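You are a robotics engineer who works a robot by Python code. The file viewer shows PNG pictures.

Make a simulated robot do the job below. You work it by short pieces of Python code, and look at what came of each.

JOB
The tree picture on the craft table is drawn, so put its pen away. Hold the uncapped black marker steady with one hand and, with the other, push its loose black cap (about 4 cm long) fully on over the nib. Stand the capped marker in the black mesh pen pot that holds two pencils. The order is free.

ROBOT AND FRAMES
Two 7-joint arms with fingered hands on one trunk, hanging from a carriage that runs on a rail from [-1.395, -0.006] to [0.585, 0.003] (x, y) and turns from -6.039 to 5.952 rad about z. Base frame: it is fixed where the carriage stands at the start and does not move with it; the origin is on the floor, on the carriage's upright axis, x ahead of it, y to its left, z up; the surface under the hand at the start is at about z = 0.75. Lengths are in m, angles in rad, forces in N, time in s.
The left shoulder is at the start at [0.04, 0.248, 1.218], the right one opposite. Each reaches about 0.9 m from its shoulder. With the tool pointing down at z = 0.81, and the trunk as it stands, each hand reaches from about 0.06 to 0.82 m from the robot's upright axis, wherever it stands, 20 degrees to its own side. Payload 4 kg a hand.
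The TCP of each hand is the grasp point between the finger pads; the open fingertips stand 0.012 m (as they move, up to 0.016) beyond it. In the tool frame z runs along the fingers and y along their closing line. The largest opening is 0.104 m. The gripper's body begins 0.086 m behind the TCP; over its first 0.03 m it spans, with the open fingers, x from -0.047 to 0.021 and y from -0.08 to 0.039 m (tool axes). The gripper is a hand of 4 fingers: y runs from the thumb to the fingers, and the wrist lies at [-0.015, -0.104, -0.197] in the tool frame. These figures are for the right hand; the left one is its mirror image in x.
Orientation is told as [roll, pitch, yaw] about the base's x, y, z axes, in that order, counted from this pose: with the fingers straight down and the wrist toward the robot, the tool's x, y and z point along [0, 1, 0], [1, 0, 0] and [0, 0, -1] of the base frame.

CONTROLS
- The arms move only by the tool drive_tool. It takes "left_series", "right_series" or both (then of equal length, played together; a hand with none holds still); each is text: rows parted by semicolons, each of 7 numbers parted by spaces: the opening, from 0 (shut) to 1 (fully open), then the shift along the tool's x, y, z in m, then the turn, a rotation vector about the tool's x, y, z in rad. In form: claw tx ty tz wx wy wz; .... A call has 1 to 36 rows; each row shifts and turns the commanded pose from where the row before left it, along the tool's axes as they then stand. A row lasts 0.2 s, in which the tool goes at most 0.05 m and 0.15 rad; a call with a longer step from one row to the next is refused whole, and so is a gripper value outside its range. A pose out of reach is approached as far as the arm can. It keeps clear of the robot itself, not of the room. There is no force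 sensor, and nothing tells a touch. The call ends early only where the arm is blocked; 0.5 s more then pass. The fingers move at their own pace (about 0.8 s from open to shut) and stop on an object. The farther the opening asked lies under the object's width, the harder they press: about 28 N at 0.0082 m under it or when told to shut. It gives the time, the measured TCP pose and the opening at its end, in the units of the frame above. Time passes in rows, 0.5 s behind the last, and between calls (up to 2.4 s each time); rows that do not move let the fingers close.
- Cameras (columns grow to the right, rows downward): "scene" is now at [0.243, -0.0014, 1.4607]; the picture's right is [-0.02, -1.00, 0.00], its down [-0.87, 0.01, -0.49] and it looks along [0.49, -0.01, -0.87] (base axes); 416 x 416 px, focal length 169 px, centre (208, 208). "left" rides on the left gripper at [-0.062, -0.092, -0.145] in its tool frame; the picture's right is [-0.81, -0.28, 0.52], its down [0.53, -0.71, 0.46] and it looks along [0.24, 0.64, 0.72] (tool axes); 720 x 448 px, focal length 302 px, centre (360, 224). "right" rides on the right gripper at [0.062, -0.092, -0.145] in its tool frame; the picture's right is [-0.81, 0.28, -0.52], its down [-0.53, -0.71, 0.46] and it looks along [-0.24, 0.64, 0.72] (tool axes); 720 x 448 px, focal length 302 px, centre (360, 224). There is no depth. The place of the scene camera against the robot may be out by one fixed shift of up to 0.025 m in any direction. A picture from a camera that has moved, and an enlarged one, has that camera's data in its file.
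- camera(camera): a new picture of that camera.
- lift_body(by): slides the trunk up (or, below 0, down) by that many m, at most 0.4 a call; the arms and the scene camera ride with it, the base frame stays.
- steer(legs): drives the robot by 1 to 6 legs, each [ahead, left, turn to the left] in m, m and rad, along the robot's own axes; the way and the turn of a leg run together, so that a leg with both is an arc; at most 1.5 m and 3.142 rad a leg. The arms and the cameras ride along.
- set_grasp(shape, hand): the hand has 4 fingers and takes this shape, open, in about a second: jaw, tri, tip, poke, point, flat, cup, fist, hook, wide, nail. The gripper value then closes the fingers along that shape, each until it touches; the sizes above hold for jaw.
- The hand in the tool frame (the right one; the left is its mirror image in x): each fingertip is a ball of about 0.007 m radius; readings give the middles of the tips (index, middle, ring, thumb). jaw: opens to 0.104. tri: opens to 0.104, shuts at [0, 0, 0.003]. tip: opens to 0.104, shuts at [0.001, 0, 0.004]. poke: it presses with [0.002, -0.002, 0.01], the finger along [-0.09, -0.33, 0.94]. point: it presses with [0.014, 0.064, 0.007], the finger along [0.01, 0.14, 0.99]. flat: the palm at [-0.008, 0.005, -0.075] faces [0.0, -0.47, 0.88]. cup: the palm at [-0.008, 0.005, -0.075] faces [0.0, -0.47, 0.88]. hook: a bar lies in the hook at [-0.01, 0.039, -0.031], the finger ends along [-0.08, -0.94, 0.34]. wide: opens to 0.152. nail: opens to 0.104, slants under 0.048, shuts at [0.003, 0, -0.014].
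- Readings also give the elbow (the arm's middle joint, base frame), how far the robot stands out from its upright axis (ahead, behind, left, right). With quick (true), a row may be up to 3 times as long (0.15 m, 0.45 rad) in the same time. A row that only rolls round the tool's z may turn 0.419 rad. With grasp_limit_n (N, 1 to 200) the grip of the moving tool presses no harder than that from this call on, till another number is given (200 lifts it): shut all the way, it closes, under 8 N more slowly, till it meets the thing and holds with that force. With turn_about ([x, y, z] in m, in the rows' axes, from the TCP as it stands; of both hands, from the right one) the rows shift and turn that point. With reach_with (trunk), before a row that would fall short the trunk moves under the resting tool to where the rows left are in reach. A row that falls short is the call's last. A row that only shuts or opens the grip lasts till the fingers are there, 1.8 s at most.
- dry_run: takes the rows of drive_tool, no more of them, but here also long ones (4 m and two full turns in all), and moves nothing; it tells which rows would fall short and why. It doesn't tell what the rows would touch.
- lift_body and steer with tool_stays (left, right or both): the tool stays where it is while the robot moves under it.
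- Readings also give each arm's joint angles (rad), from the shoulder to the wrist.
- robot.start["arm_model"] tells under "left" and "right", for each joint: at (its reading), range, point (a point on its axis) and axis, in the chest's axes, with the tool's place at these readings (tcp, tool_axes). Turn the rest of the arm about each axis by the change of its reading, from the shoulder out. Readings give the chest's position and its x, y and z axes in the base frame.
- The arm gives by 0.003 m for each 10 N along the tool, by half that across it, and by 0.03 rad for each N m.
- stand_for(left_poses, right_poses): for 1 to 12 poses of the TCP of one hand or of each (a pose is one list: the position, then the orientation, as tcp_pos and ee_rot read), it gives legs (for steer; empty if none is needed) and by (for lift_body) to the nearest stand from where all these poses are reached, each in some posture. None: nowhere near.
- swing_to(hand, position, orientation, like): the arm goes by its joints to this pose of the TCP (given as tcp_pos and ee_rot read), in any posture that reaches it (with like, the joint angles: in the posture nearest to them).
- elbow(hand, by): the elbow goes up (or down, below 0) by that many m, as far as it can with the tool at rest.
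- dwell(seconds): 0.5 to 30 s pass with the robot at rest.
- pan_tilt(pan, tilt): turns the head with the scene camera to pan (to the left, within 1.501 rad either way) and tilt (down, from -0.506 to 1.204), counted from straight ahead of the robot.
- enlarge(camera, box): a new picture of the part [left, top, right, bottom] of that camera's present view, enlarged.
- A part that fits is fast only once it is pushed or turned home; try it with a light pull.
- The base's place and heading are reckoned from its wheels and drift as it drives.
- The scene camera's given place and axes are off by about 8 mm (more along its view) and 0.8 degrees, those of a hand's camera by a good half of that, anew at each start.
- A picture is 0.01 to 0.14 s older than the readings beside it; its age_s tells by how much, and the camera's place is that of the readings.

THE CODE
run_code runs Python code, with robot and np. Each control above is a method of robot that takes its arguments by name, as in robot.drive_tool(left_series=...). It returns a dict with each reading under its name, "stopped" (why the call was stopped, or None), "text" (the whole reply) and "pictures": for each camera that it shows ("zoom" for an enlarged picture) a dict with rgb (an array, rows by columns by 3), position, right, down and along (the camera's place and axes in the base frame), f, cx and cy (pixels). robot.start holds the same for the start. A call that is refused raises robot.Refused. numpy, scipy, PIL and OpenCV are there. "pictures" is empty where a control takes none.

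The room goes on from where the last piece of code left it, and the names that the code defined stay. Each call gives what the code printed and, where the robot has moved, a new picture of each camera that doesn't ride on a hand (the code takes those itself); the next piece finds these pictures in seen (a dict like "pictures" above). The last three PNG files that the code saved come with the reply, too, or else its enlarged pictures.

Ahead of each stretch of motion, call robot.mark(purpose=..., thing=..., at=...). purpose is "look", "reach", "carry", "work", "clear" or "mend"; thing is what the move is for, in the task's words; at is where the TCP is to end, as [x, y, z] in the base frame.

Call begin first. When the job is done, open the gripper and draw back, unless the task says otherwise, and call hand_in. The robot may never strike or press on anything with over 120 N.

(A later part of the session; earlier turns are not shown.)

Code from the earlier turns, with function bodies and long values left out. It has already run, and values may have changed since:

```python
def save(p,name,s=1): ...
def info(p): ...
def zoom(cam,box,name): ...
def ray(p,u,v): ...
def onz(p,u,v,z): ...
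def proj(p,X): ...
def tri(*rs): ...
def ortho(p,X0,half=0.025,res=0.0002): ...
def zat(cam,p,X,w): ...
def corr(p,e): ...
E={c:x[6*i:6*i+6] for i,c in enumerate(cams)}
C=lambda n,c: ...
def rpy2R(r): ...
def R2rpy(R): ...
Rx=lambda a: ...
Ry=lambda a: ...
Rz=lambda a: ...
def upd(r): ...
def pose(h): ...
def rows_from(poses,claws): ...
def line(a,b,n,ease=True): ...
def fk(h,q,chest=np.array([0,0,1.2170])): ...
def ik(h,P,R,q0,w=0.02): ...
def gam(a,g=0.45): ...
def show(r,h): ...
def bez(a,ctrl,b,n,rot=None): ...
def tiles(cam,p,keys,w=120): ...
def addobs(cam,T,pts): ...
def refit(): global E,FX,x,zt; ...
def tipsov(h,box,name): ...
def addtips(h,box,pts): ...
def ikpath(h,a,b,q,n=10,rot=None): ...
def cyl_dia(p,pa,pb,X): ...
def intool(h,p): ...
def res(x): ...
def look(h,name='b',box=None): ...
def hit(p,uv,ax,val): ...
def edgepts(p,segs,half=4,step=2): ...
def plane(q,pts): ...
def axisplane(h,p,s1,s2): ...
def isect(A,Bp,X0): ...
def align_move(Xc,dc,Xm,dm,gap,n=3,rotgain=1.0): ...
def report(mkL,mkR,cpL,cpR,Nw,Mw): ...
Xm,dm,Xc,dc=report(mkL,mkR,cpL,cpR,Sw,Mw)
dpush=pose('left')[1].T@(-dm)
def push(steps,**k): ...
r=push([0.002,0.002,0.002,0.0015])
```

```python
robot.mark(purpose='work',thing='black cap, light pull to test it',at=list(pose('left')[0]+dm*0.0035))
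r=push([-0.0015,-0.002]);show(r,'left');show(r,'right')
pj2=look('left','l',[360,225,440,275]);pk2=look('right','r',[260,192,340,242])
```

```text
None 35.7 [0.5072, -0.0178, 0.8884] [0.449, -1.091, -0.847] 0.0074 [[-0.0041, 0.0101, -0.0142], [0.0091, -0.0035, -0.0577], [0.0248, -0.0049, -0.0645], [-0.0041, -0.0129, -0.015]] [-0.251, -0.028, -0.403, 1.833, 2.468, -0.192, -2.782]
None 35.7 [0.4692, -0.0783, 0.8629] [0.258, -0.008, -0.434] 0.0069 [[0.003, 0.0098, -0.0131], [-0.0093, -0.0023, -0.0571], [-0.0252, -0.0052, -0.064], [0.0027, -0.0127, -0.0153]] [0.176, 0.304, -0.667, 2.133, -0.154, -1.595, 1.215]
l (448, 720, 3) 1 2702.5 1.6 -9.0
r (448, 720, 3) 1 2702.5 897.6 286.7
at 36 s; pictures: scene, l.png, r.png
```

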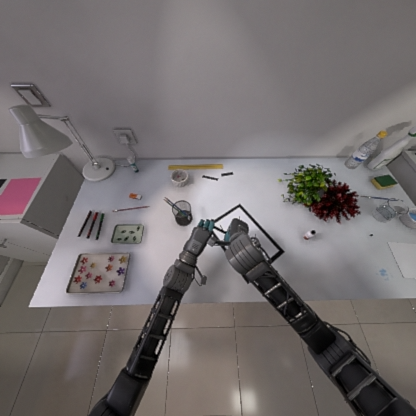

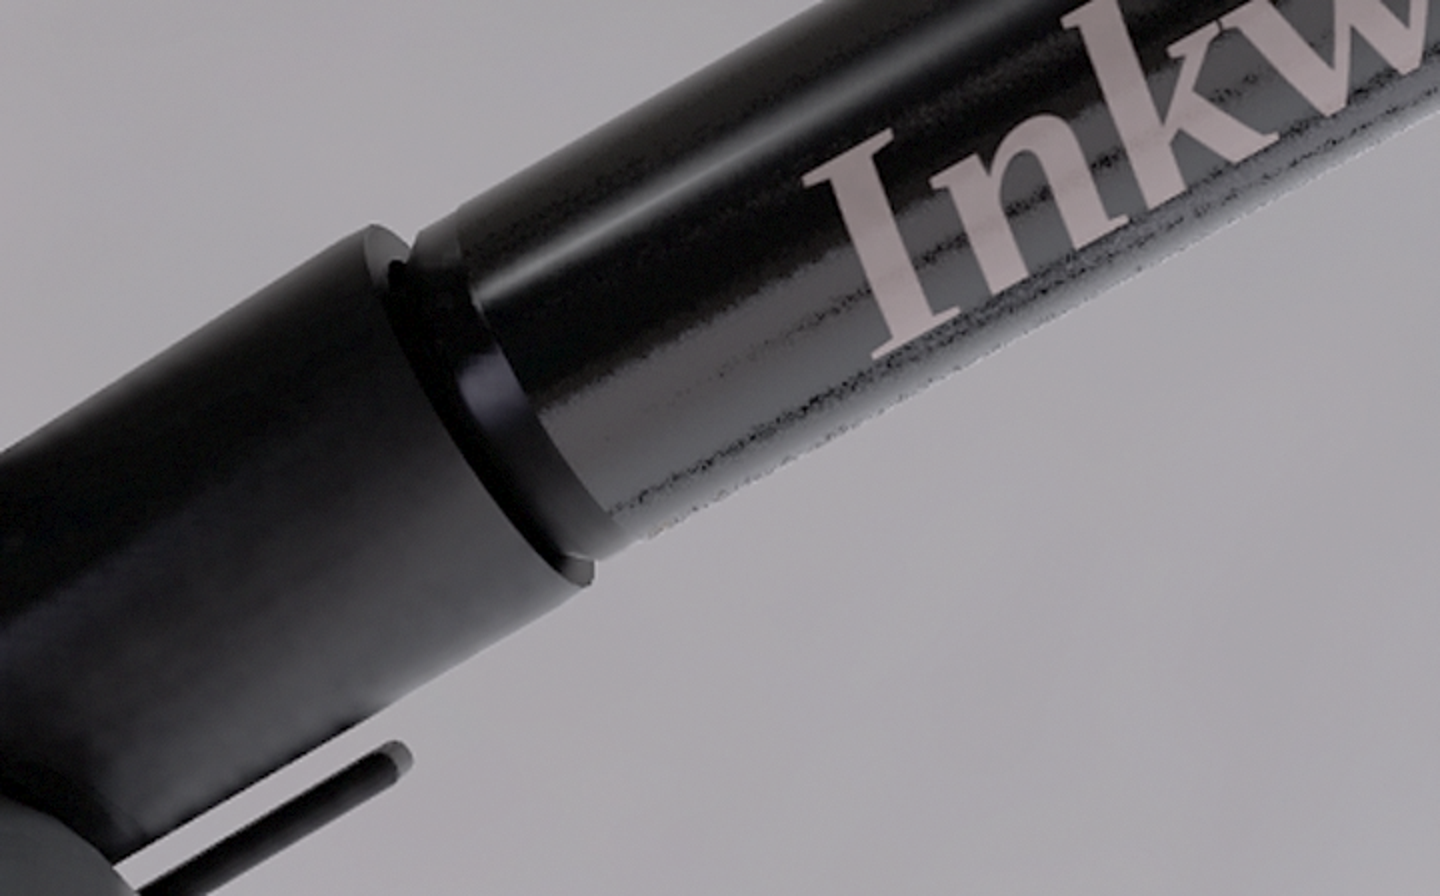

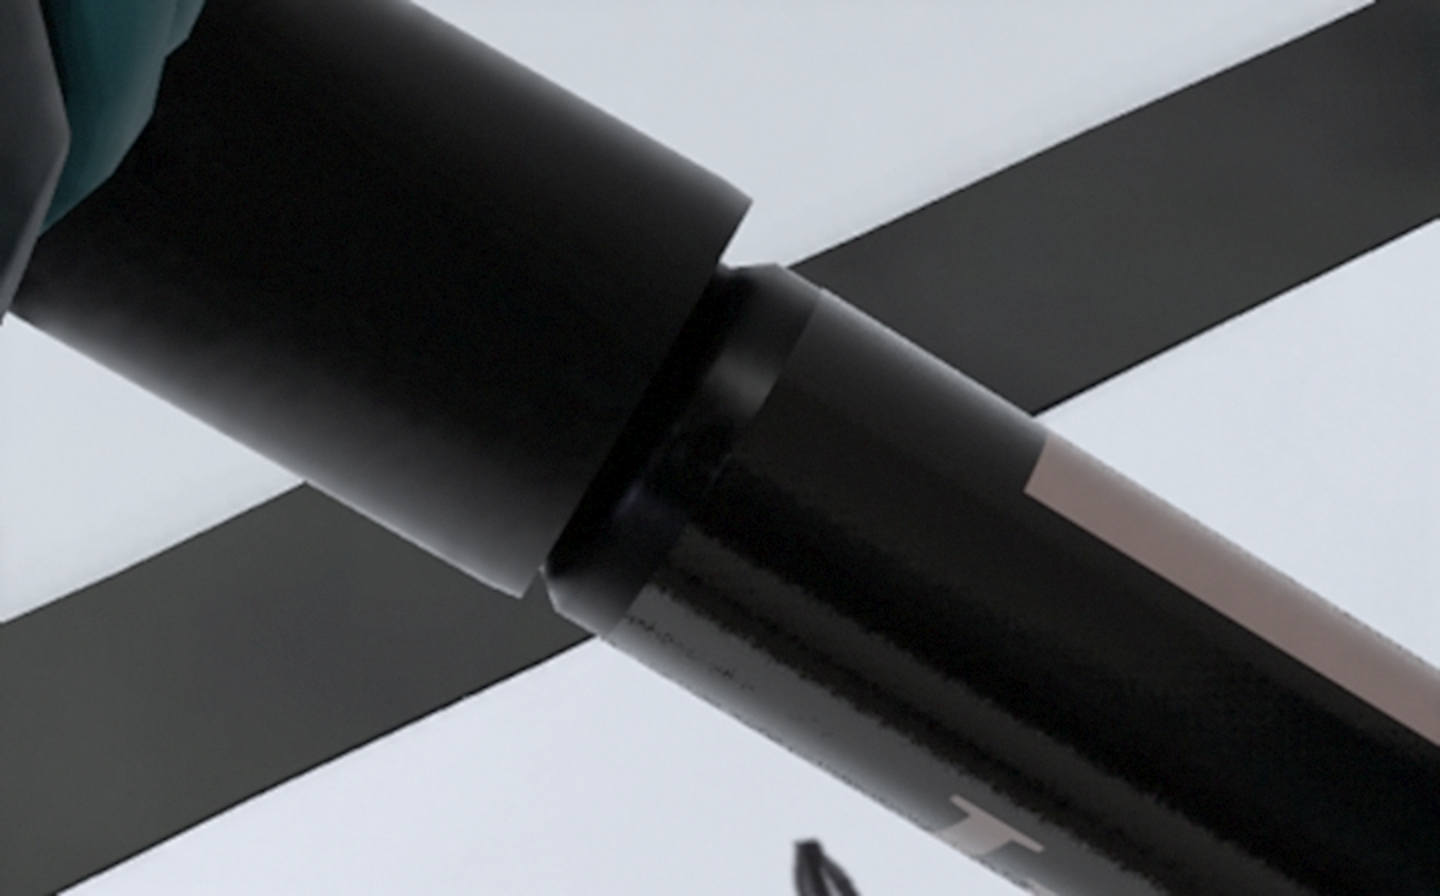

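```python
def push2(steps,**k):
    return upd(robot.drive_tool(left_series='; '.join('0 %.5f %.5f %.5f 0 0 0'%tuple(dpush*s) for s in steps),right_series='; '.join(['0 0 0 0 0 0 0']*len(steps)),**k))
robot.mark(purpose='work',thing='black cap onto the marker',at=list(pose('left')[0]-dm*0.008))
r=push2([0.001,0.001,0.0015],grasp_limit_n=12);show(r,'left');show(r,'right')
pl=look('left','l',[310,150,550,300]);pr=look('right','r',[170,150,410,300]);pk2=look('right','r2',[260,192,340,242])
```

```text
None 36.6 [0.5062, -0.0193, 0.8882] [0.449, -1.091, -0.847] 0.0066 [[-0.004, 0.0093, -0.014], [0.0085, -0.0018, -0.0573], [0.0251, -0.0034, -0.0651], [-0.0032, -0.0126, -0.0159]] [-0.255, -0.037, -0.405, 1.831, 2.461, -0.194, -2.786]
None 36.6 [0.4684, -0.0807, 0.8642] [0.258, -0.006, -0.438] 0.0062 [[0.0041, 0.0092, -0.0146], [-0.0089, -0.0031, -0.0579], [-0.0255, -0.0043, -0.0657], [0.0016, -0.0124, -0.0146]] [0.176, 0.304, -0.665, 2.135, -0.154, -1.595, 1.215]
l (448, 720, 3) 1 900.8 150.9 221.0
r (448, 720, 3) 1 900.8 569.1 221.0
r2 (448, 720, 3) 1 2702.5 897.6 286.7
at 37 s; pictures: scene, l.png, r.png, r2.png
```

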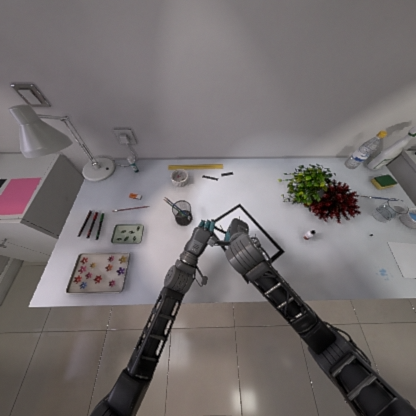

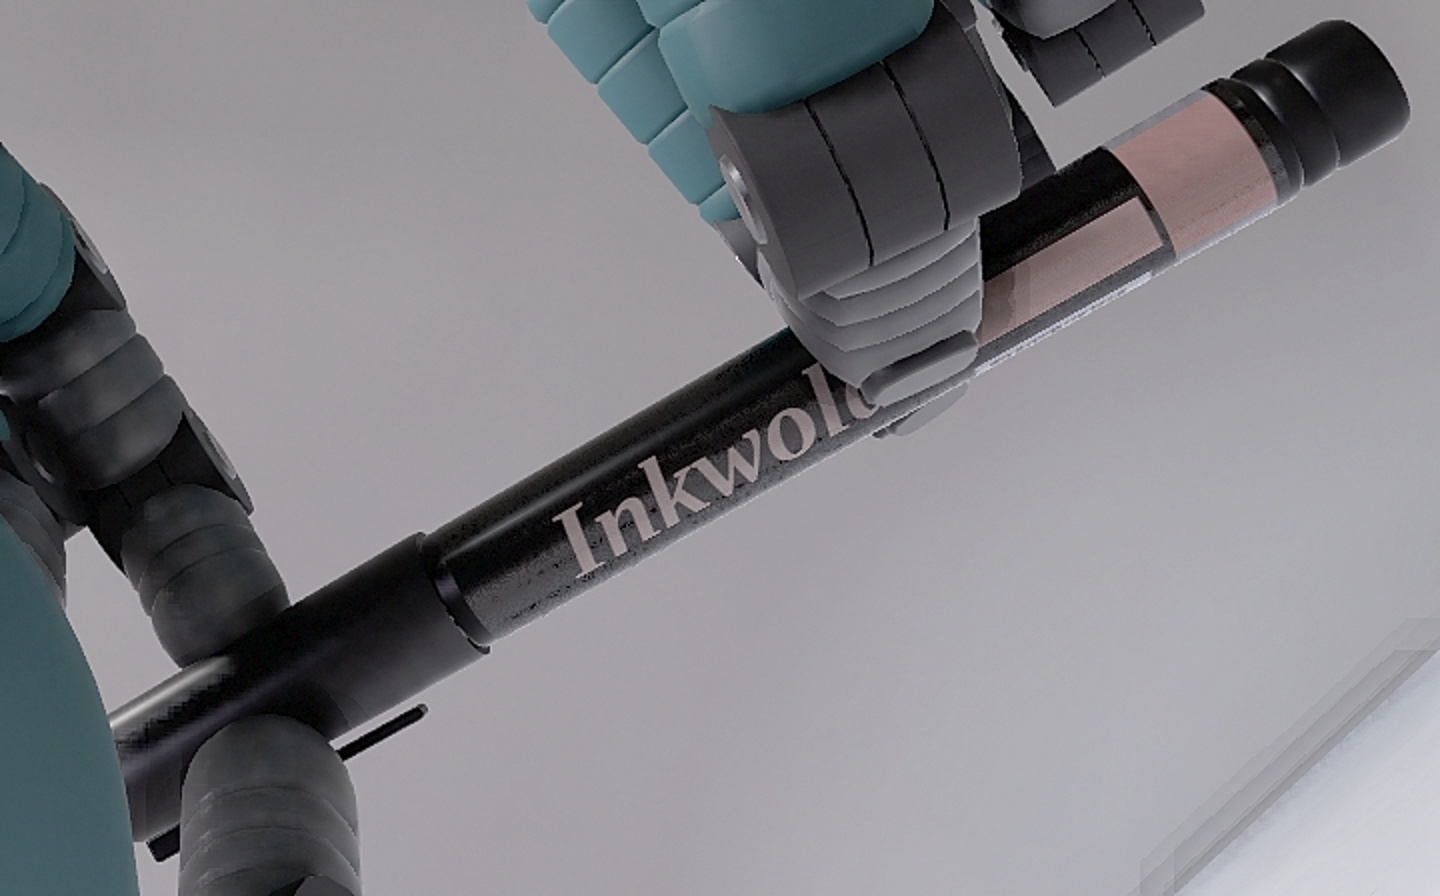

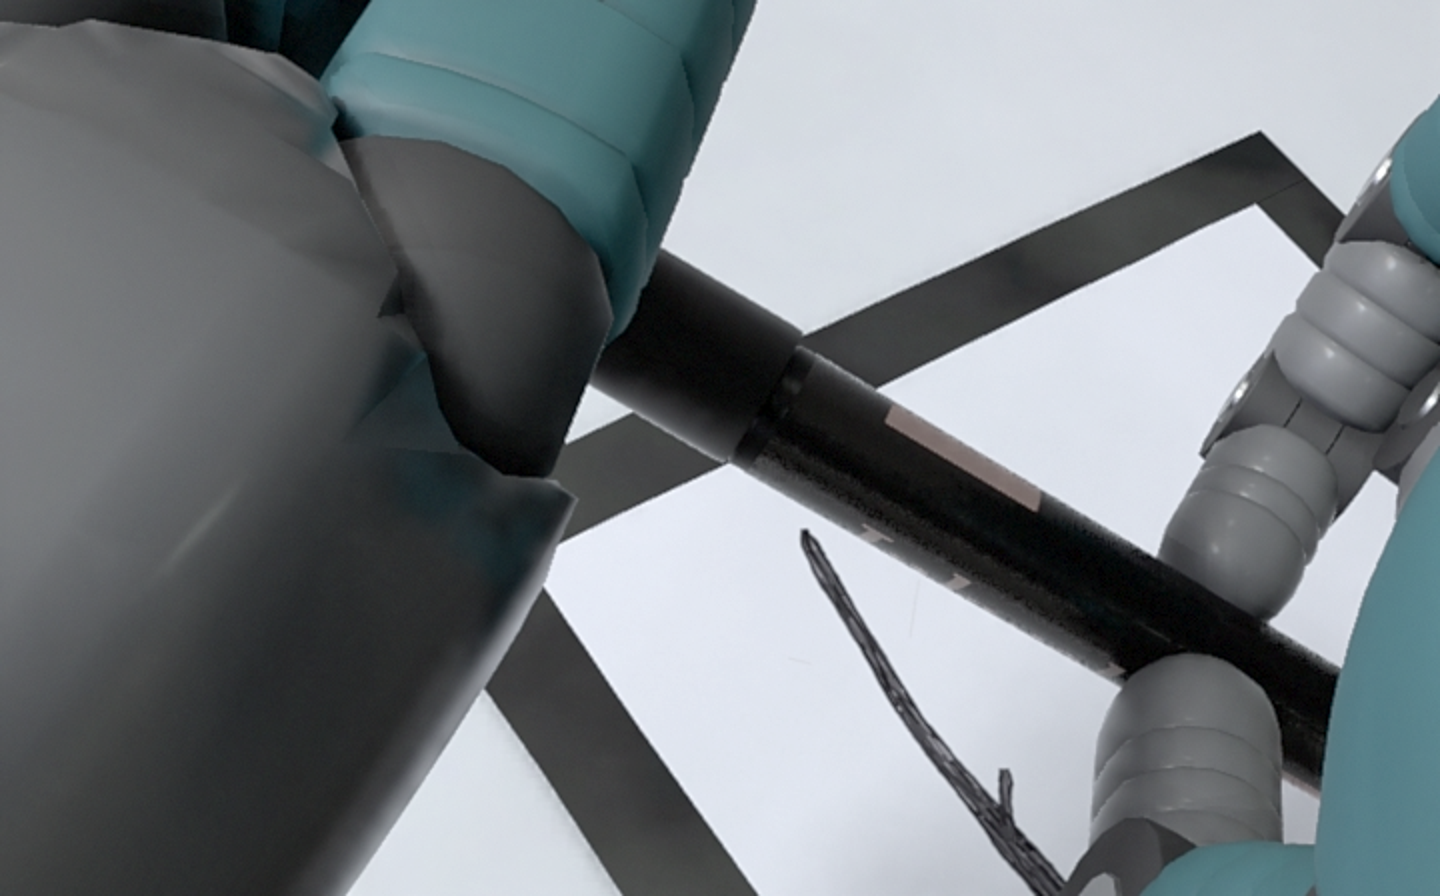

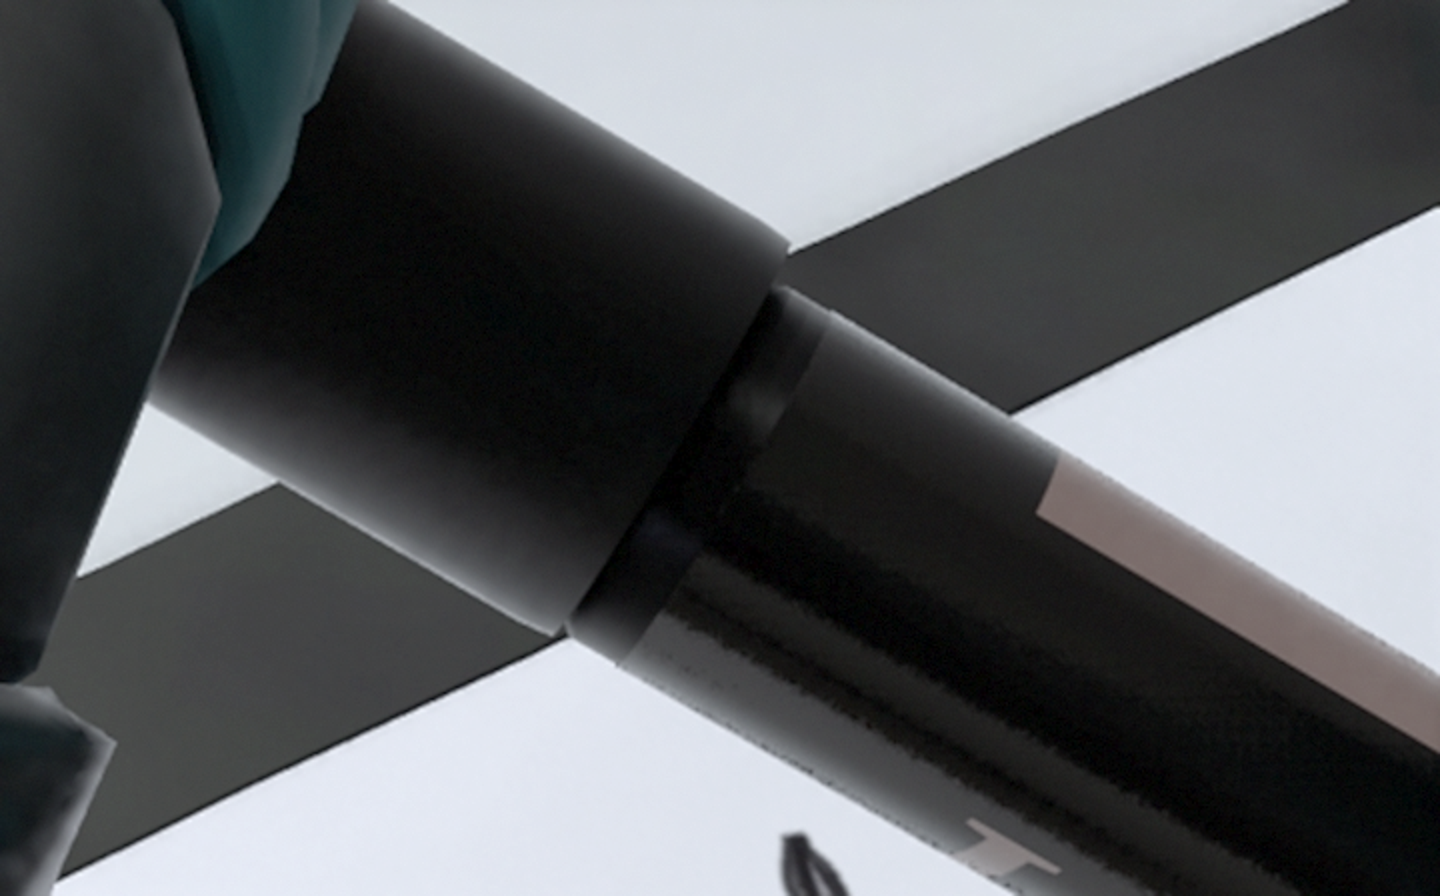

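```python
r=push([0.0015,0.002,0.0015]);show(r,'left');show(r,'right')
pl=look('left','l',[310,150,550,300]);pr=look('right','r',[170,150,410,300]);pk3=look('right','r2',[260,192,340,242])
```

```text
None 37.7 [0.5051, -0.0226, 0.8889] [0.451, -1.093, -0.845] 0.0065 [[-0.004, 0.0093, -0.014], [0.0085, -0.0018, -0.0573], [0.0251, -0.0034, -0.0651], [-0.0011, -0.0127, -0.0146]] [-0.255, -0.037, -0.414, 1.831, 2.498, -0.188, -2.827]
None 37.7 [0.4679, -0.0804, 0.8636] [0.258, -0.004, -0.436] 0.0061 [[0.0041, 0.0092, -0.0146], [-0.0089, -0.0031, -0.0579], [-0.0255, -0.0043, -0.0657], [0.0009, -0.0117, -0.0151]] [0.175, 0.305, -0.663, 2.136, -0.152, -1.597, 1.215]
l (448, 720, 3) 1 900.8 150.9 221.0
r (448, 720, 3) 1 900.8 569.1 221.0
r2 (448, 720, 3) 1 2702.5 897.6 286.7
at 38 s; pictures: scene, l.png, r.png, r2.png
```

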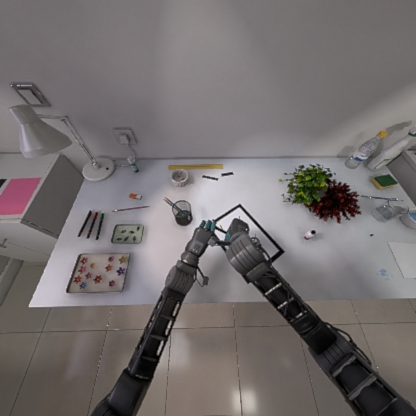

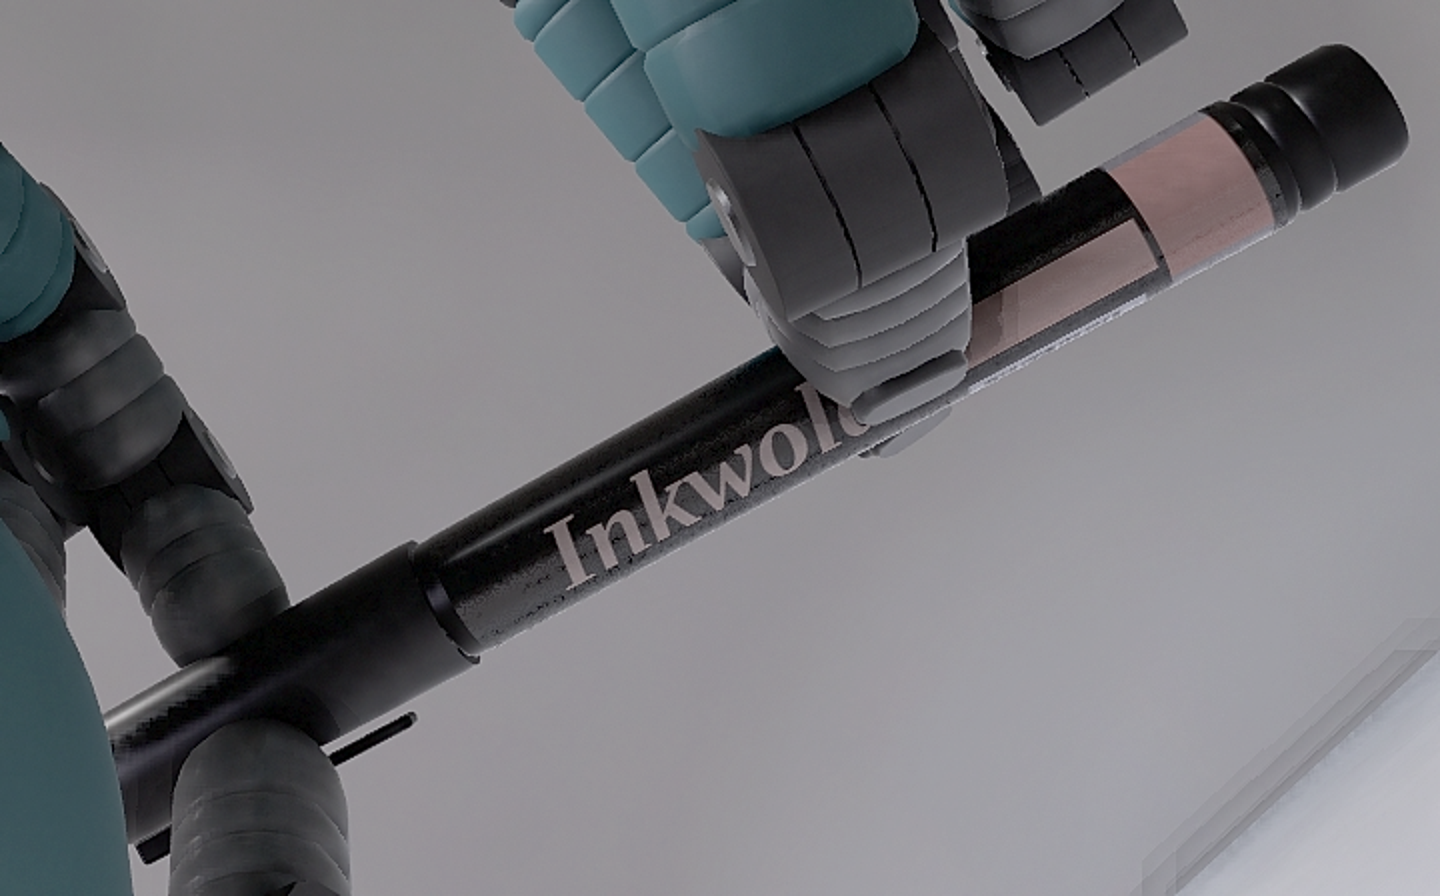

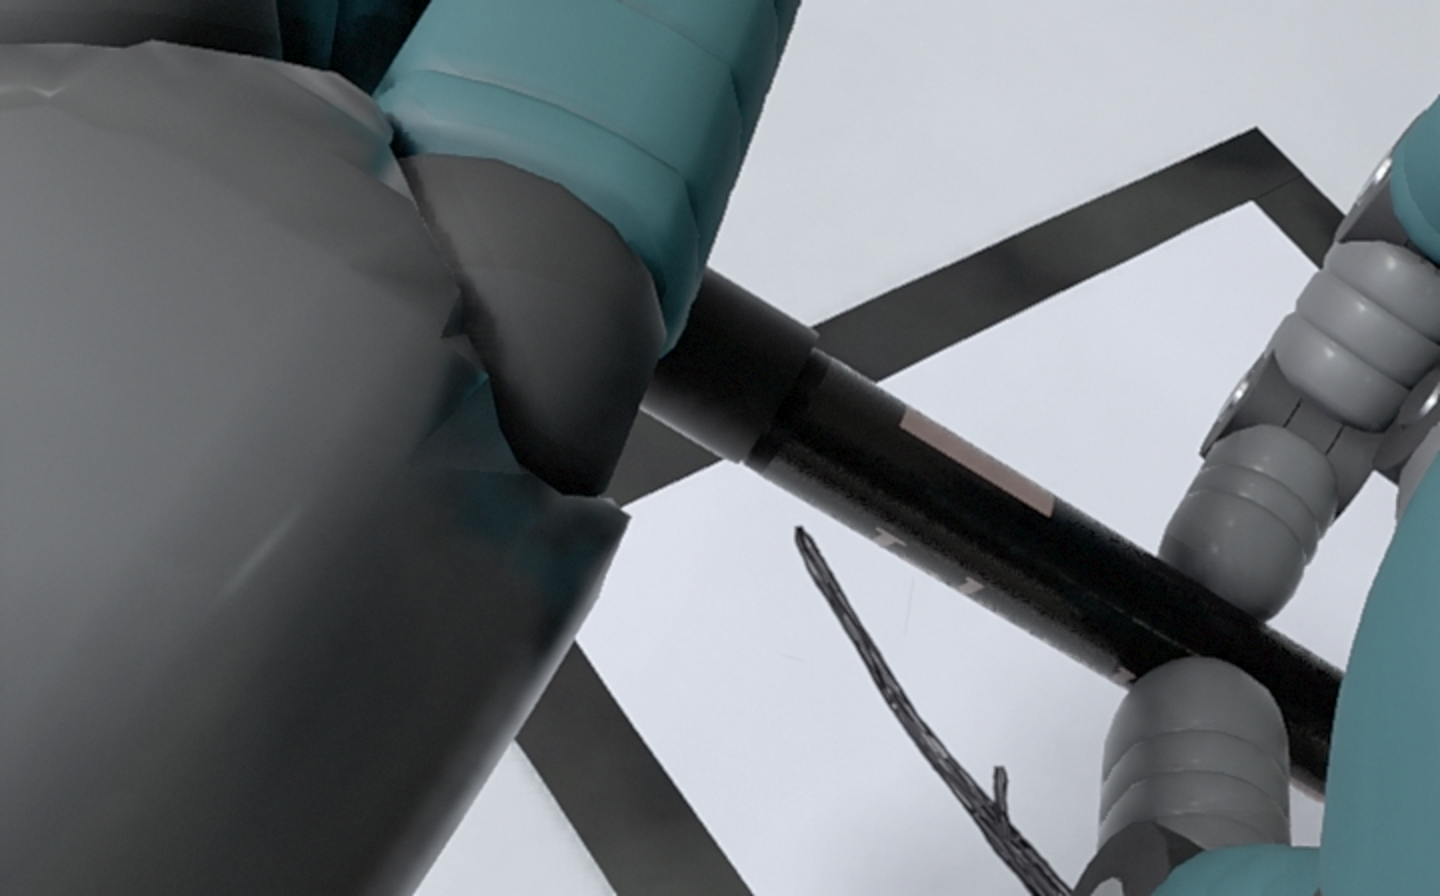

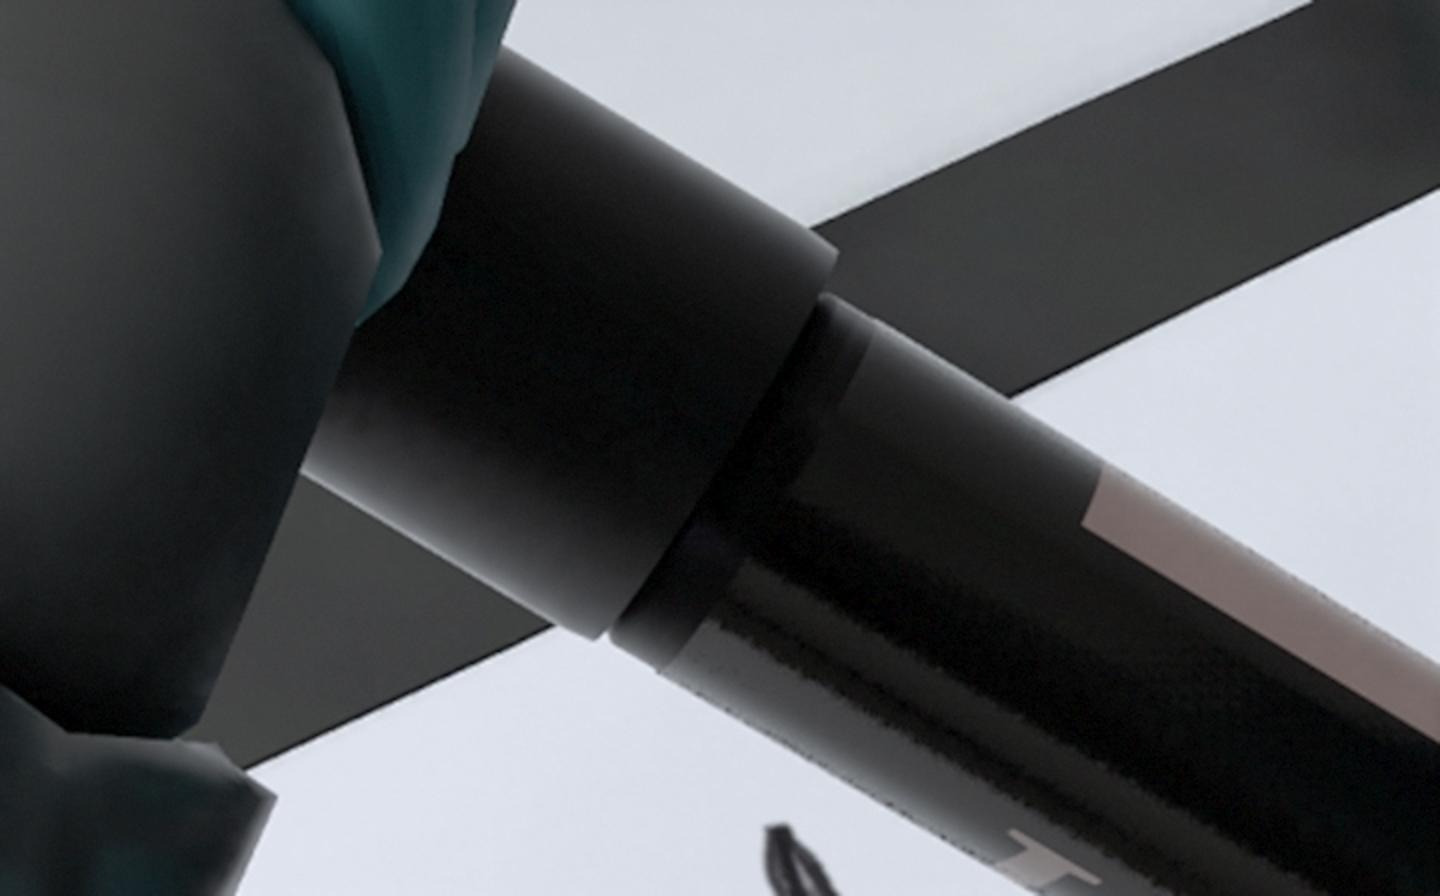

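```python
robot.mark(purpose='work',thing='black cap, light pull to test it',at=list(pose('left')[0]+dm*0.011))
r=push([-0.003,-0.004,-0.003,-0.0015]);show(r,'left');show(r,'right')
pl=look('left','l',[310,150,550,300]);pr=look('right','r',[170,150,410,300]);pk4=look('right','r2',[260,192,340,242])
```

```text
None 39.0 [0.5088, -0.0159, 0.8906] [0.448, -1.09, -0.845] 0.0066 [[-0.004, 0.0093, -0.014], [0.0085, -0.0018, -0.0573], [0.0251, -0.0034, -0.0651], [-0.0048, -0.0129, -0.0153]] [-0.243, -0.014, -0.407, 1.836, 2.499, -0.182, -2.8]
None 39.0 [0.4698, -0.0789, 0.8639] [0.258, -0.006, -0.437] 0.0062 [[0.0041, 0.0092, -0.0146], [-0.0089, -0.0031, -0.0579], [-0.0255, -0.0043, -0.0657], [0.0027, -0.0126, -0.0146]] [0.178, 0.302, -0.665, 2.135, -0.154, -1.599, 1.213]
l (448, 720, 3) 1 900.8 150.9 221.0
r (448, 720, 3) 1 900.8 569.1 221.0
r2 (448, 720, 3) 1 2702.5 897.6 286.7
at 39 s; pictures: scene, l.png, r.png, r2.png
```

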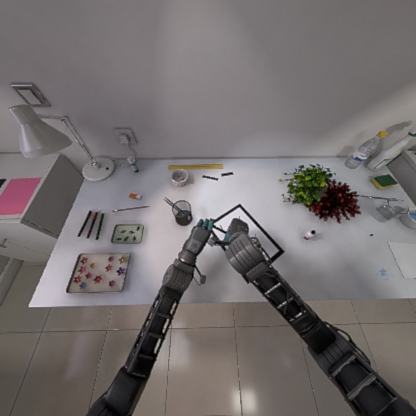

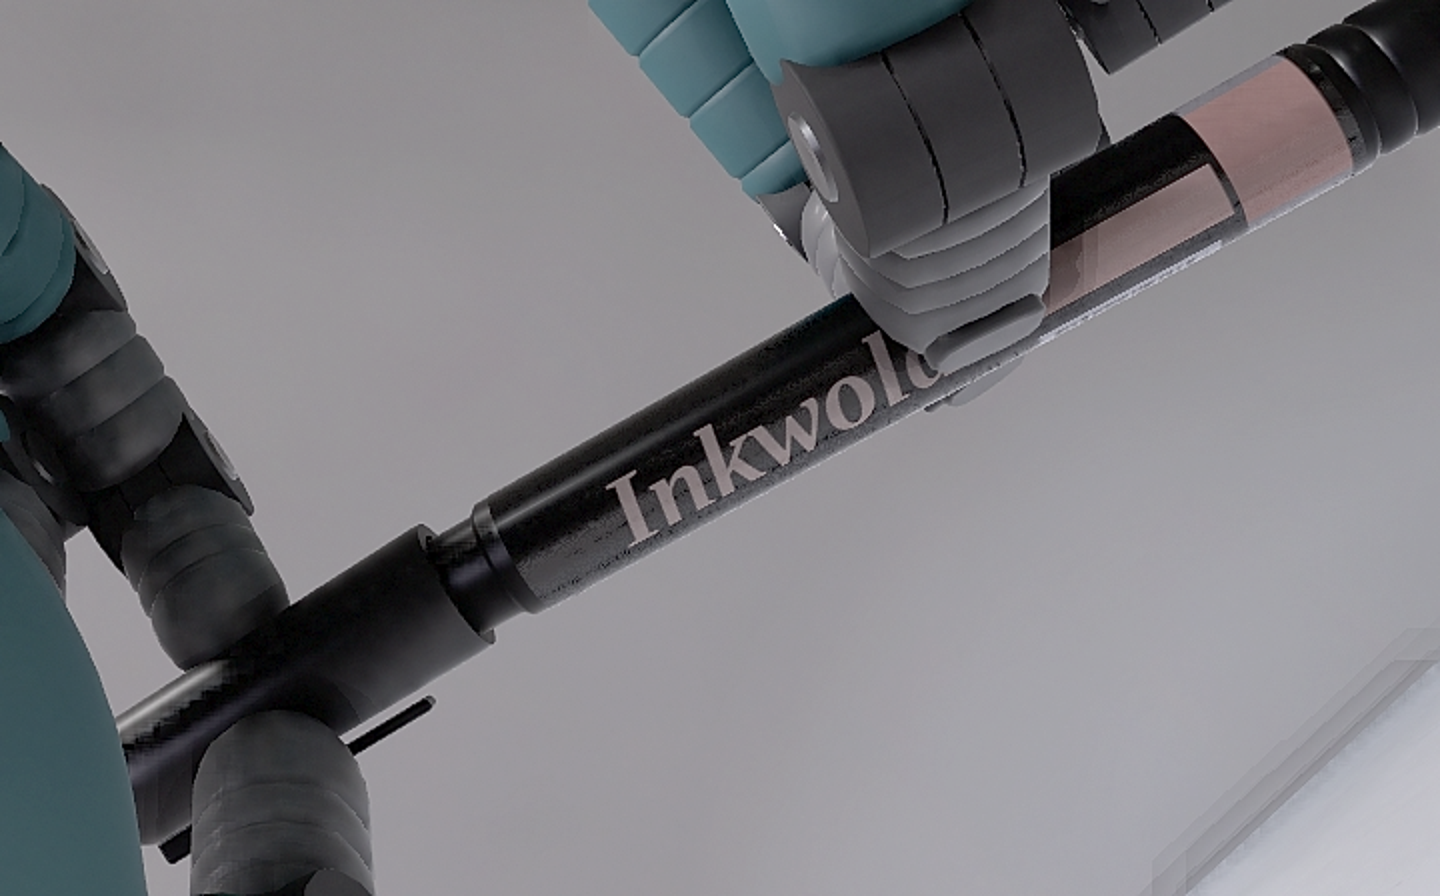

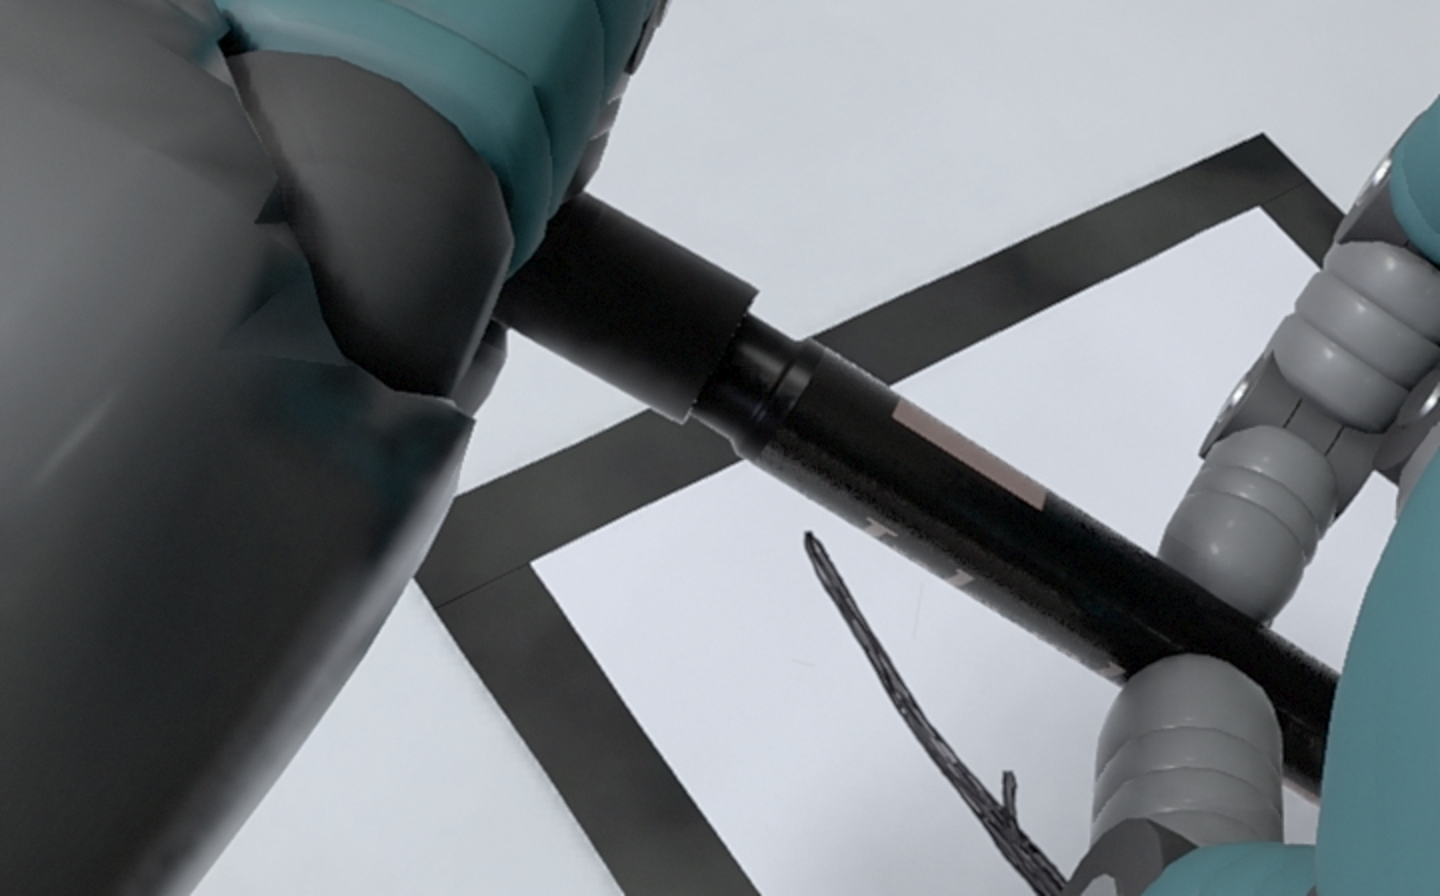

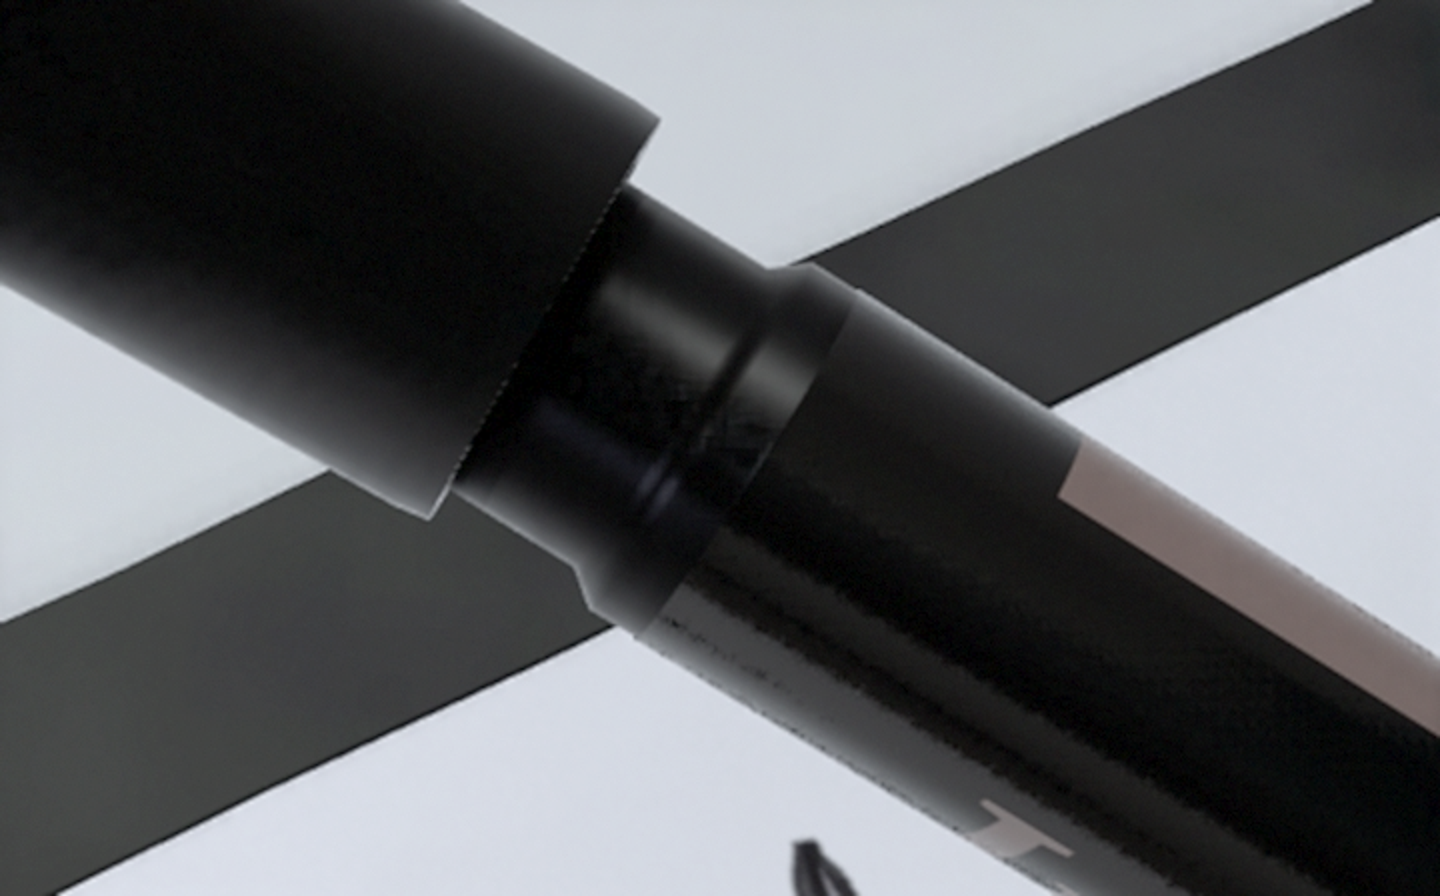

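```python
def measure(sL,sR,cL,cR,uvS,uvM):
    mkL=axisplane('left',pl,*sL);cpL=axisplane('left',pl,*cL);mkR=axisplane('right',pr,*sR);cpR=axisplane('right',pr,*cR)
    qL=corr(pl,E['left']);qR=corr(pr,E['right'])
    Sw,e=tri(ray(qL,*np.array(uvS[0])/2),ray(qR,*np.array(uvS[1])/2));Mw,e2=tri(ray(qL,*np.array(uvM[0])/2),ray(qR,*np.array(uvM[1])/2))
    return report(mkL,mkR,cpL,cpR,Sw,Mw)
Xm,dm,Xc,dc=measure(([((500,492),(830,306))],[((560,601),(900,421))]),([((905,393),(1150,549))],[((780,471),(1100,667))]),
  ([((410,530),(297,597))],[((485,646),(355,723))]),([((597,198),(750,286))],[((520,331),(645,400))]),((500,560),(772,397)),((457,583),(721,356)))
print(pose('left')[1].T@dm,pose('left')[1].T@dc,dpush,pose('right')[1].T@dm)
```

```text
fit 0.06 95 0.12 95 half angle 0.0352
  fit 0.06 33 0.09 38 half angle 0.0401
  fit 0.09 73 0.06 94 half angle 0.0368
  fit 0.06 45 0.04 36 half angle 0.0426
angle 3.3122082331375853 gap 0.00516459634623398 off(world) [ 0.0002 -0.0002  0.0003] off(tool) [-0.      0.0004  0.0001] |off| 0.000410777589812316 tilt(tool) [ 0.0005 -0.0574  0.0065]
[ 0.9991  0.0351 -0.0232] [ 0.9996 -0.0223 -0.0167] [-0.9991 -0.0183  0.0371] [0.9999 0.0004 0.0147]
at 39 s; pictures: none, as the robot has not moved
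```

```python
dpush=np.array([-0.9993,-0.022,0.030])
robot.mark(purpose='work',thing='black cap onto the marker',at=list(pose('left')[0]-dm*0.012))
r=push2([0.001,0.002,0.002,0.003,0.003,0.002],grasp_limit_n=24);show(r,'left');show(r,'right')
pl=look('left','l',[310,150,550,300]);pr=look('right','r',[170,150,410,300]);pk5=look('right','r2',[260,192,340,242])
```

```text
None 40.6 [0.5044, -0.0253, 0.8884] [0.45, -1.089, -0.844] 0.0047 [[-0.004, 0.0093, -0.014], [0.0085, -0.0018, -0.0573], [0.0251, -0.0034, -0.0651], [-0.0027, -0.0132, -0.0143]] [-0.253, -0.031, -0.421, 1.831, 2.541, -0.183, -2.868]
None 40.6 [0.468, -0.0816, 0.8626] [0.258, -0.006, -0.437] 0.0052 [[0.0041, 0.0092, -0.0146], [-0.0089, -0.0024, -0.0597], [-0.0255, -0.0043, -0.0657], [0.0014, -0.0116, -0.0152]] [0.173, 0.307, -0.661, 2.136, -0.152, -1.597, 1.215]
l (448, 720, 3) 1 900.8 150.9 221.0
r (448, 720, 3) 1 900.8 569.1 221.0
r2 (448, 720, 3) 1 2702.5 897.6 286.7
at 41 s; pictures: scene, l.png, r.png, r2.png
```

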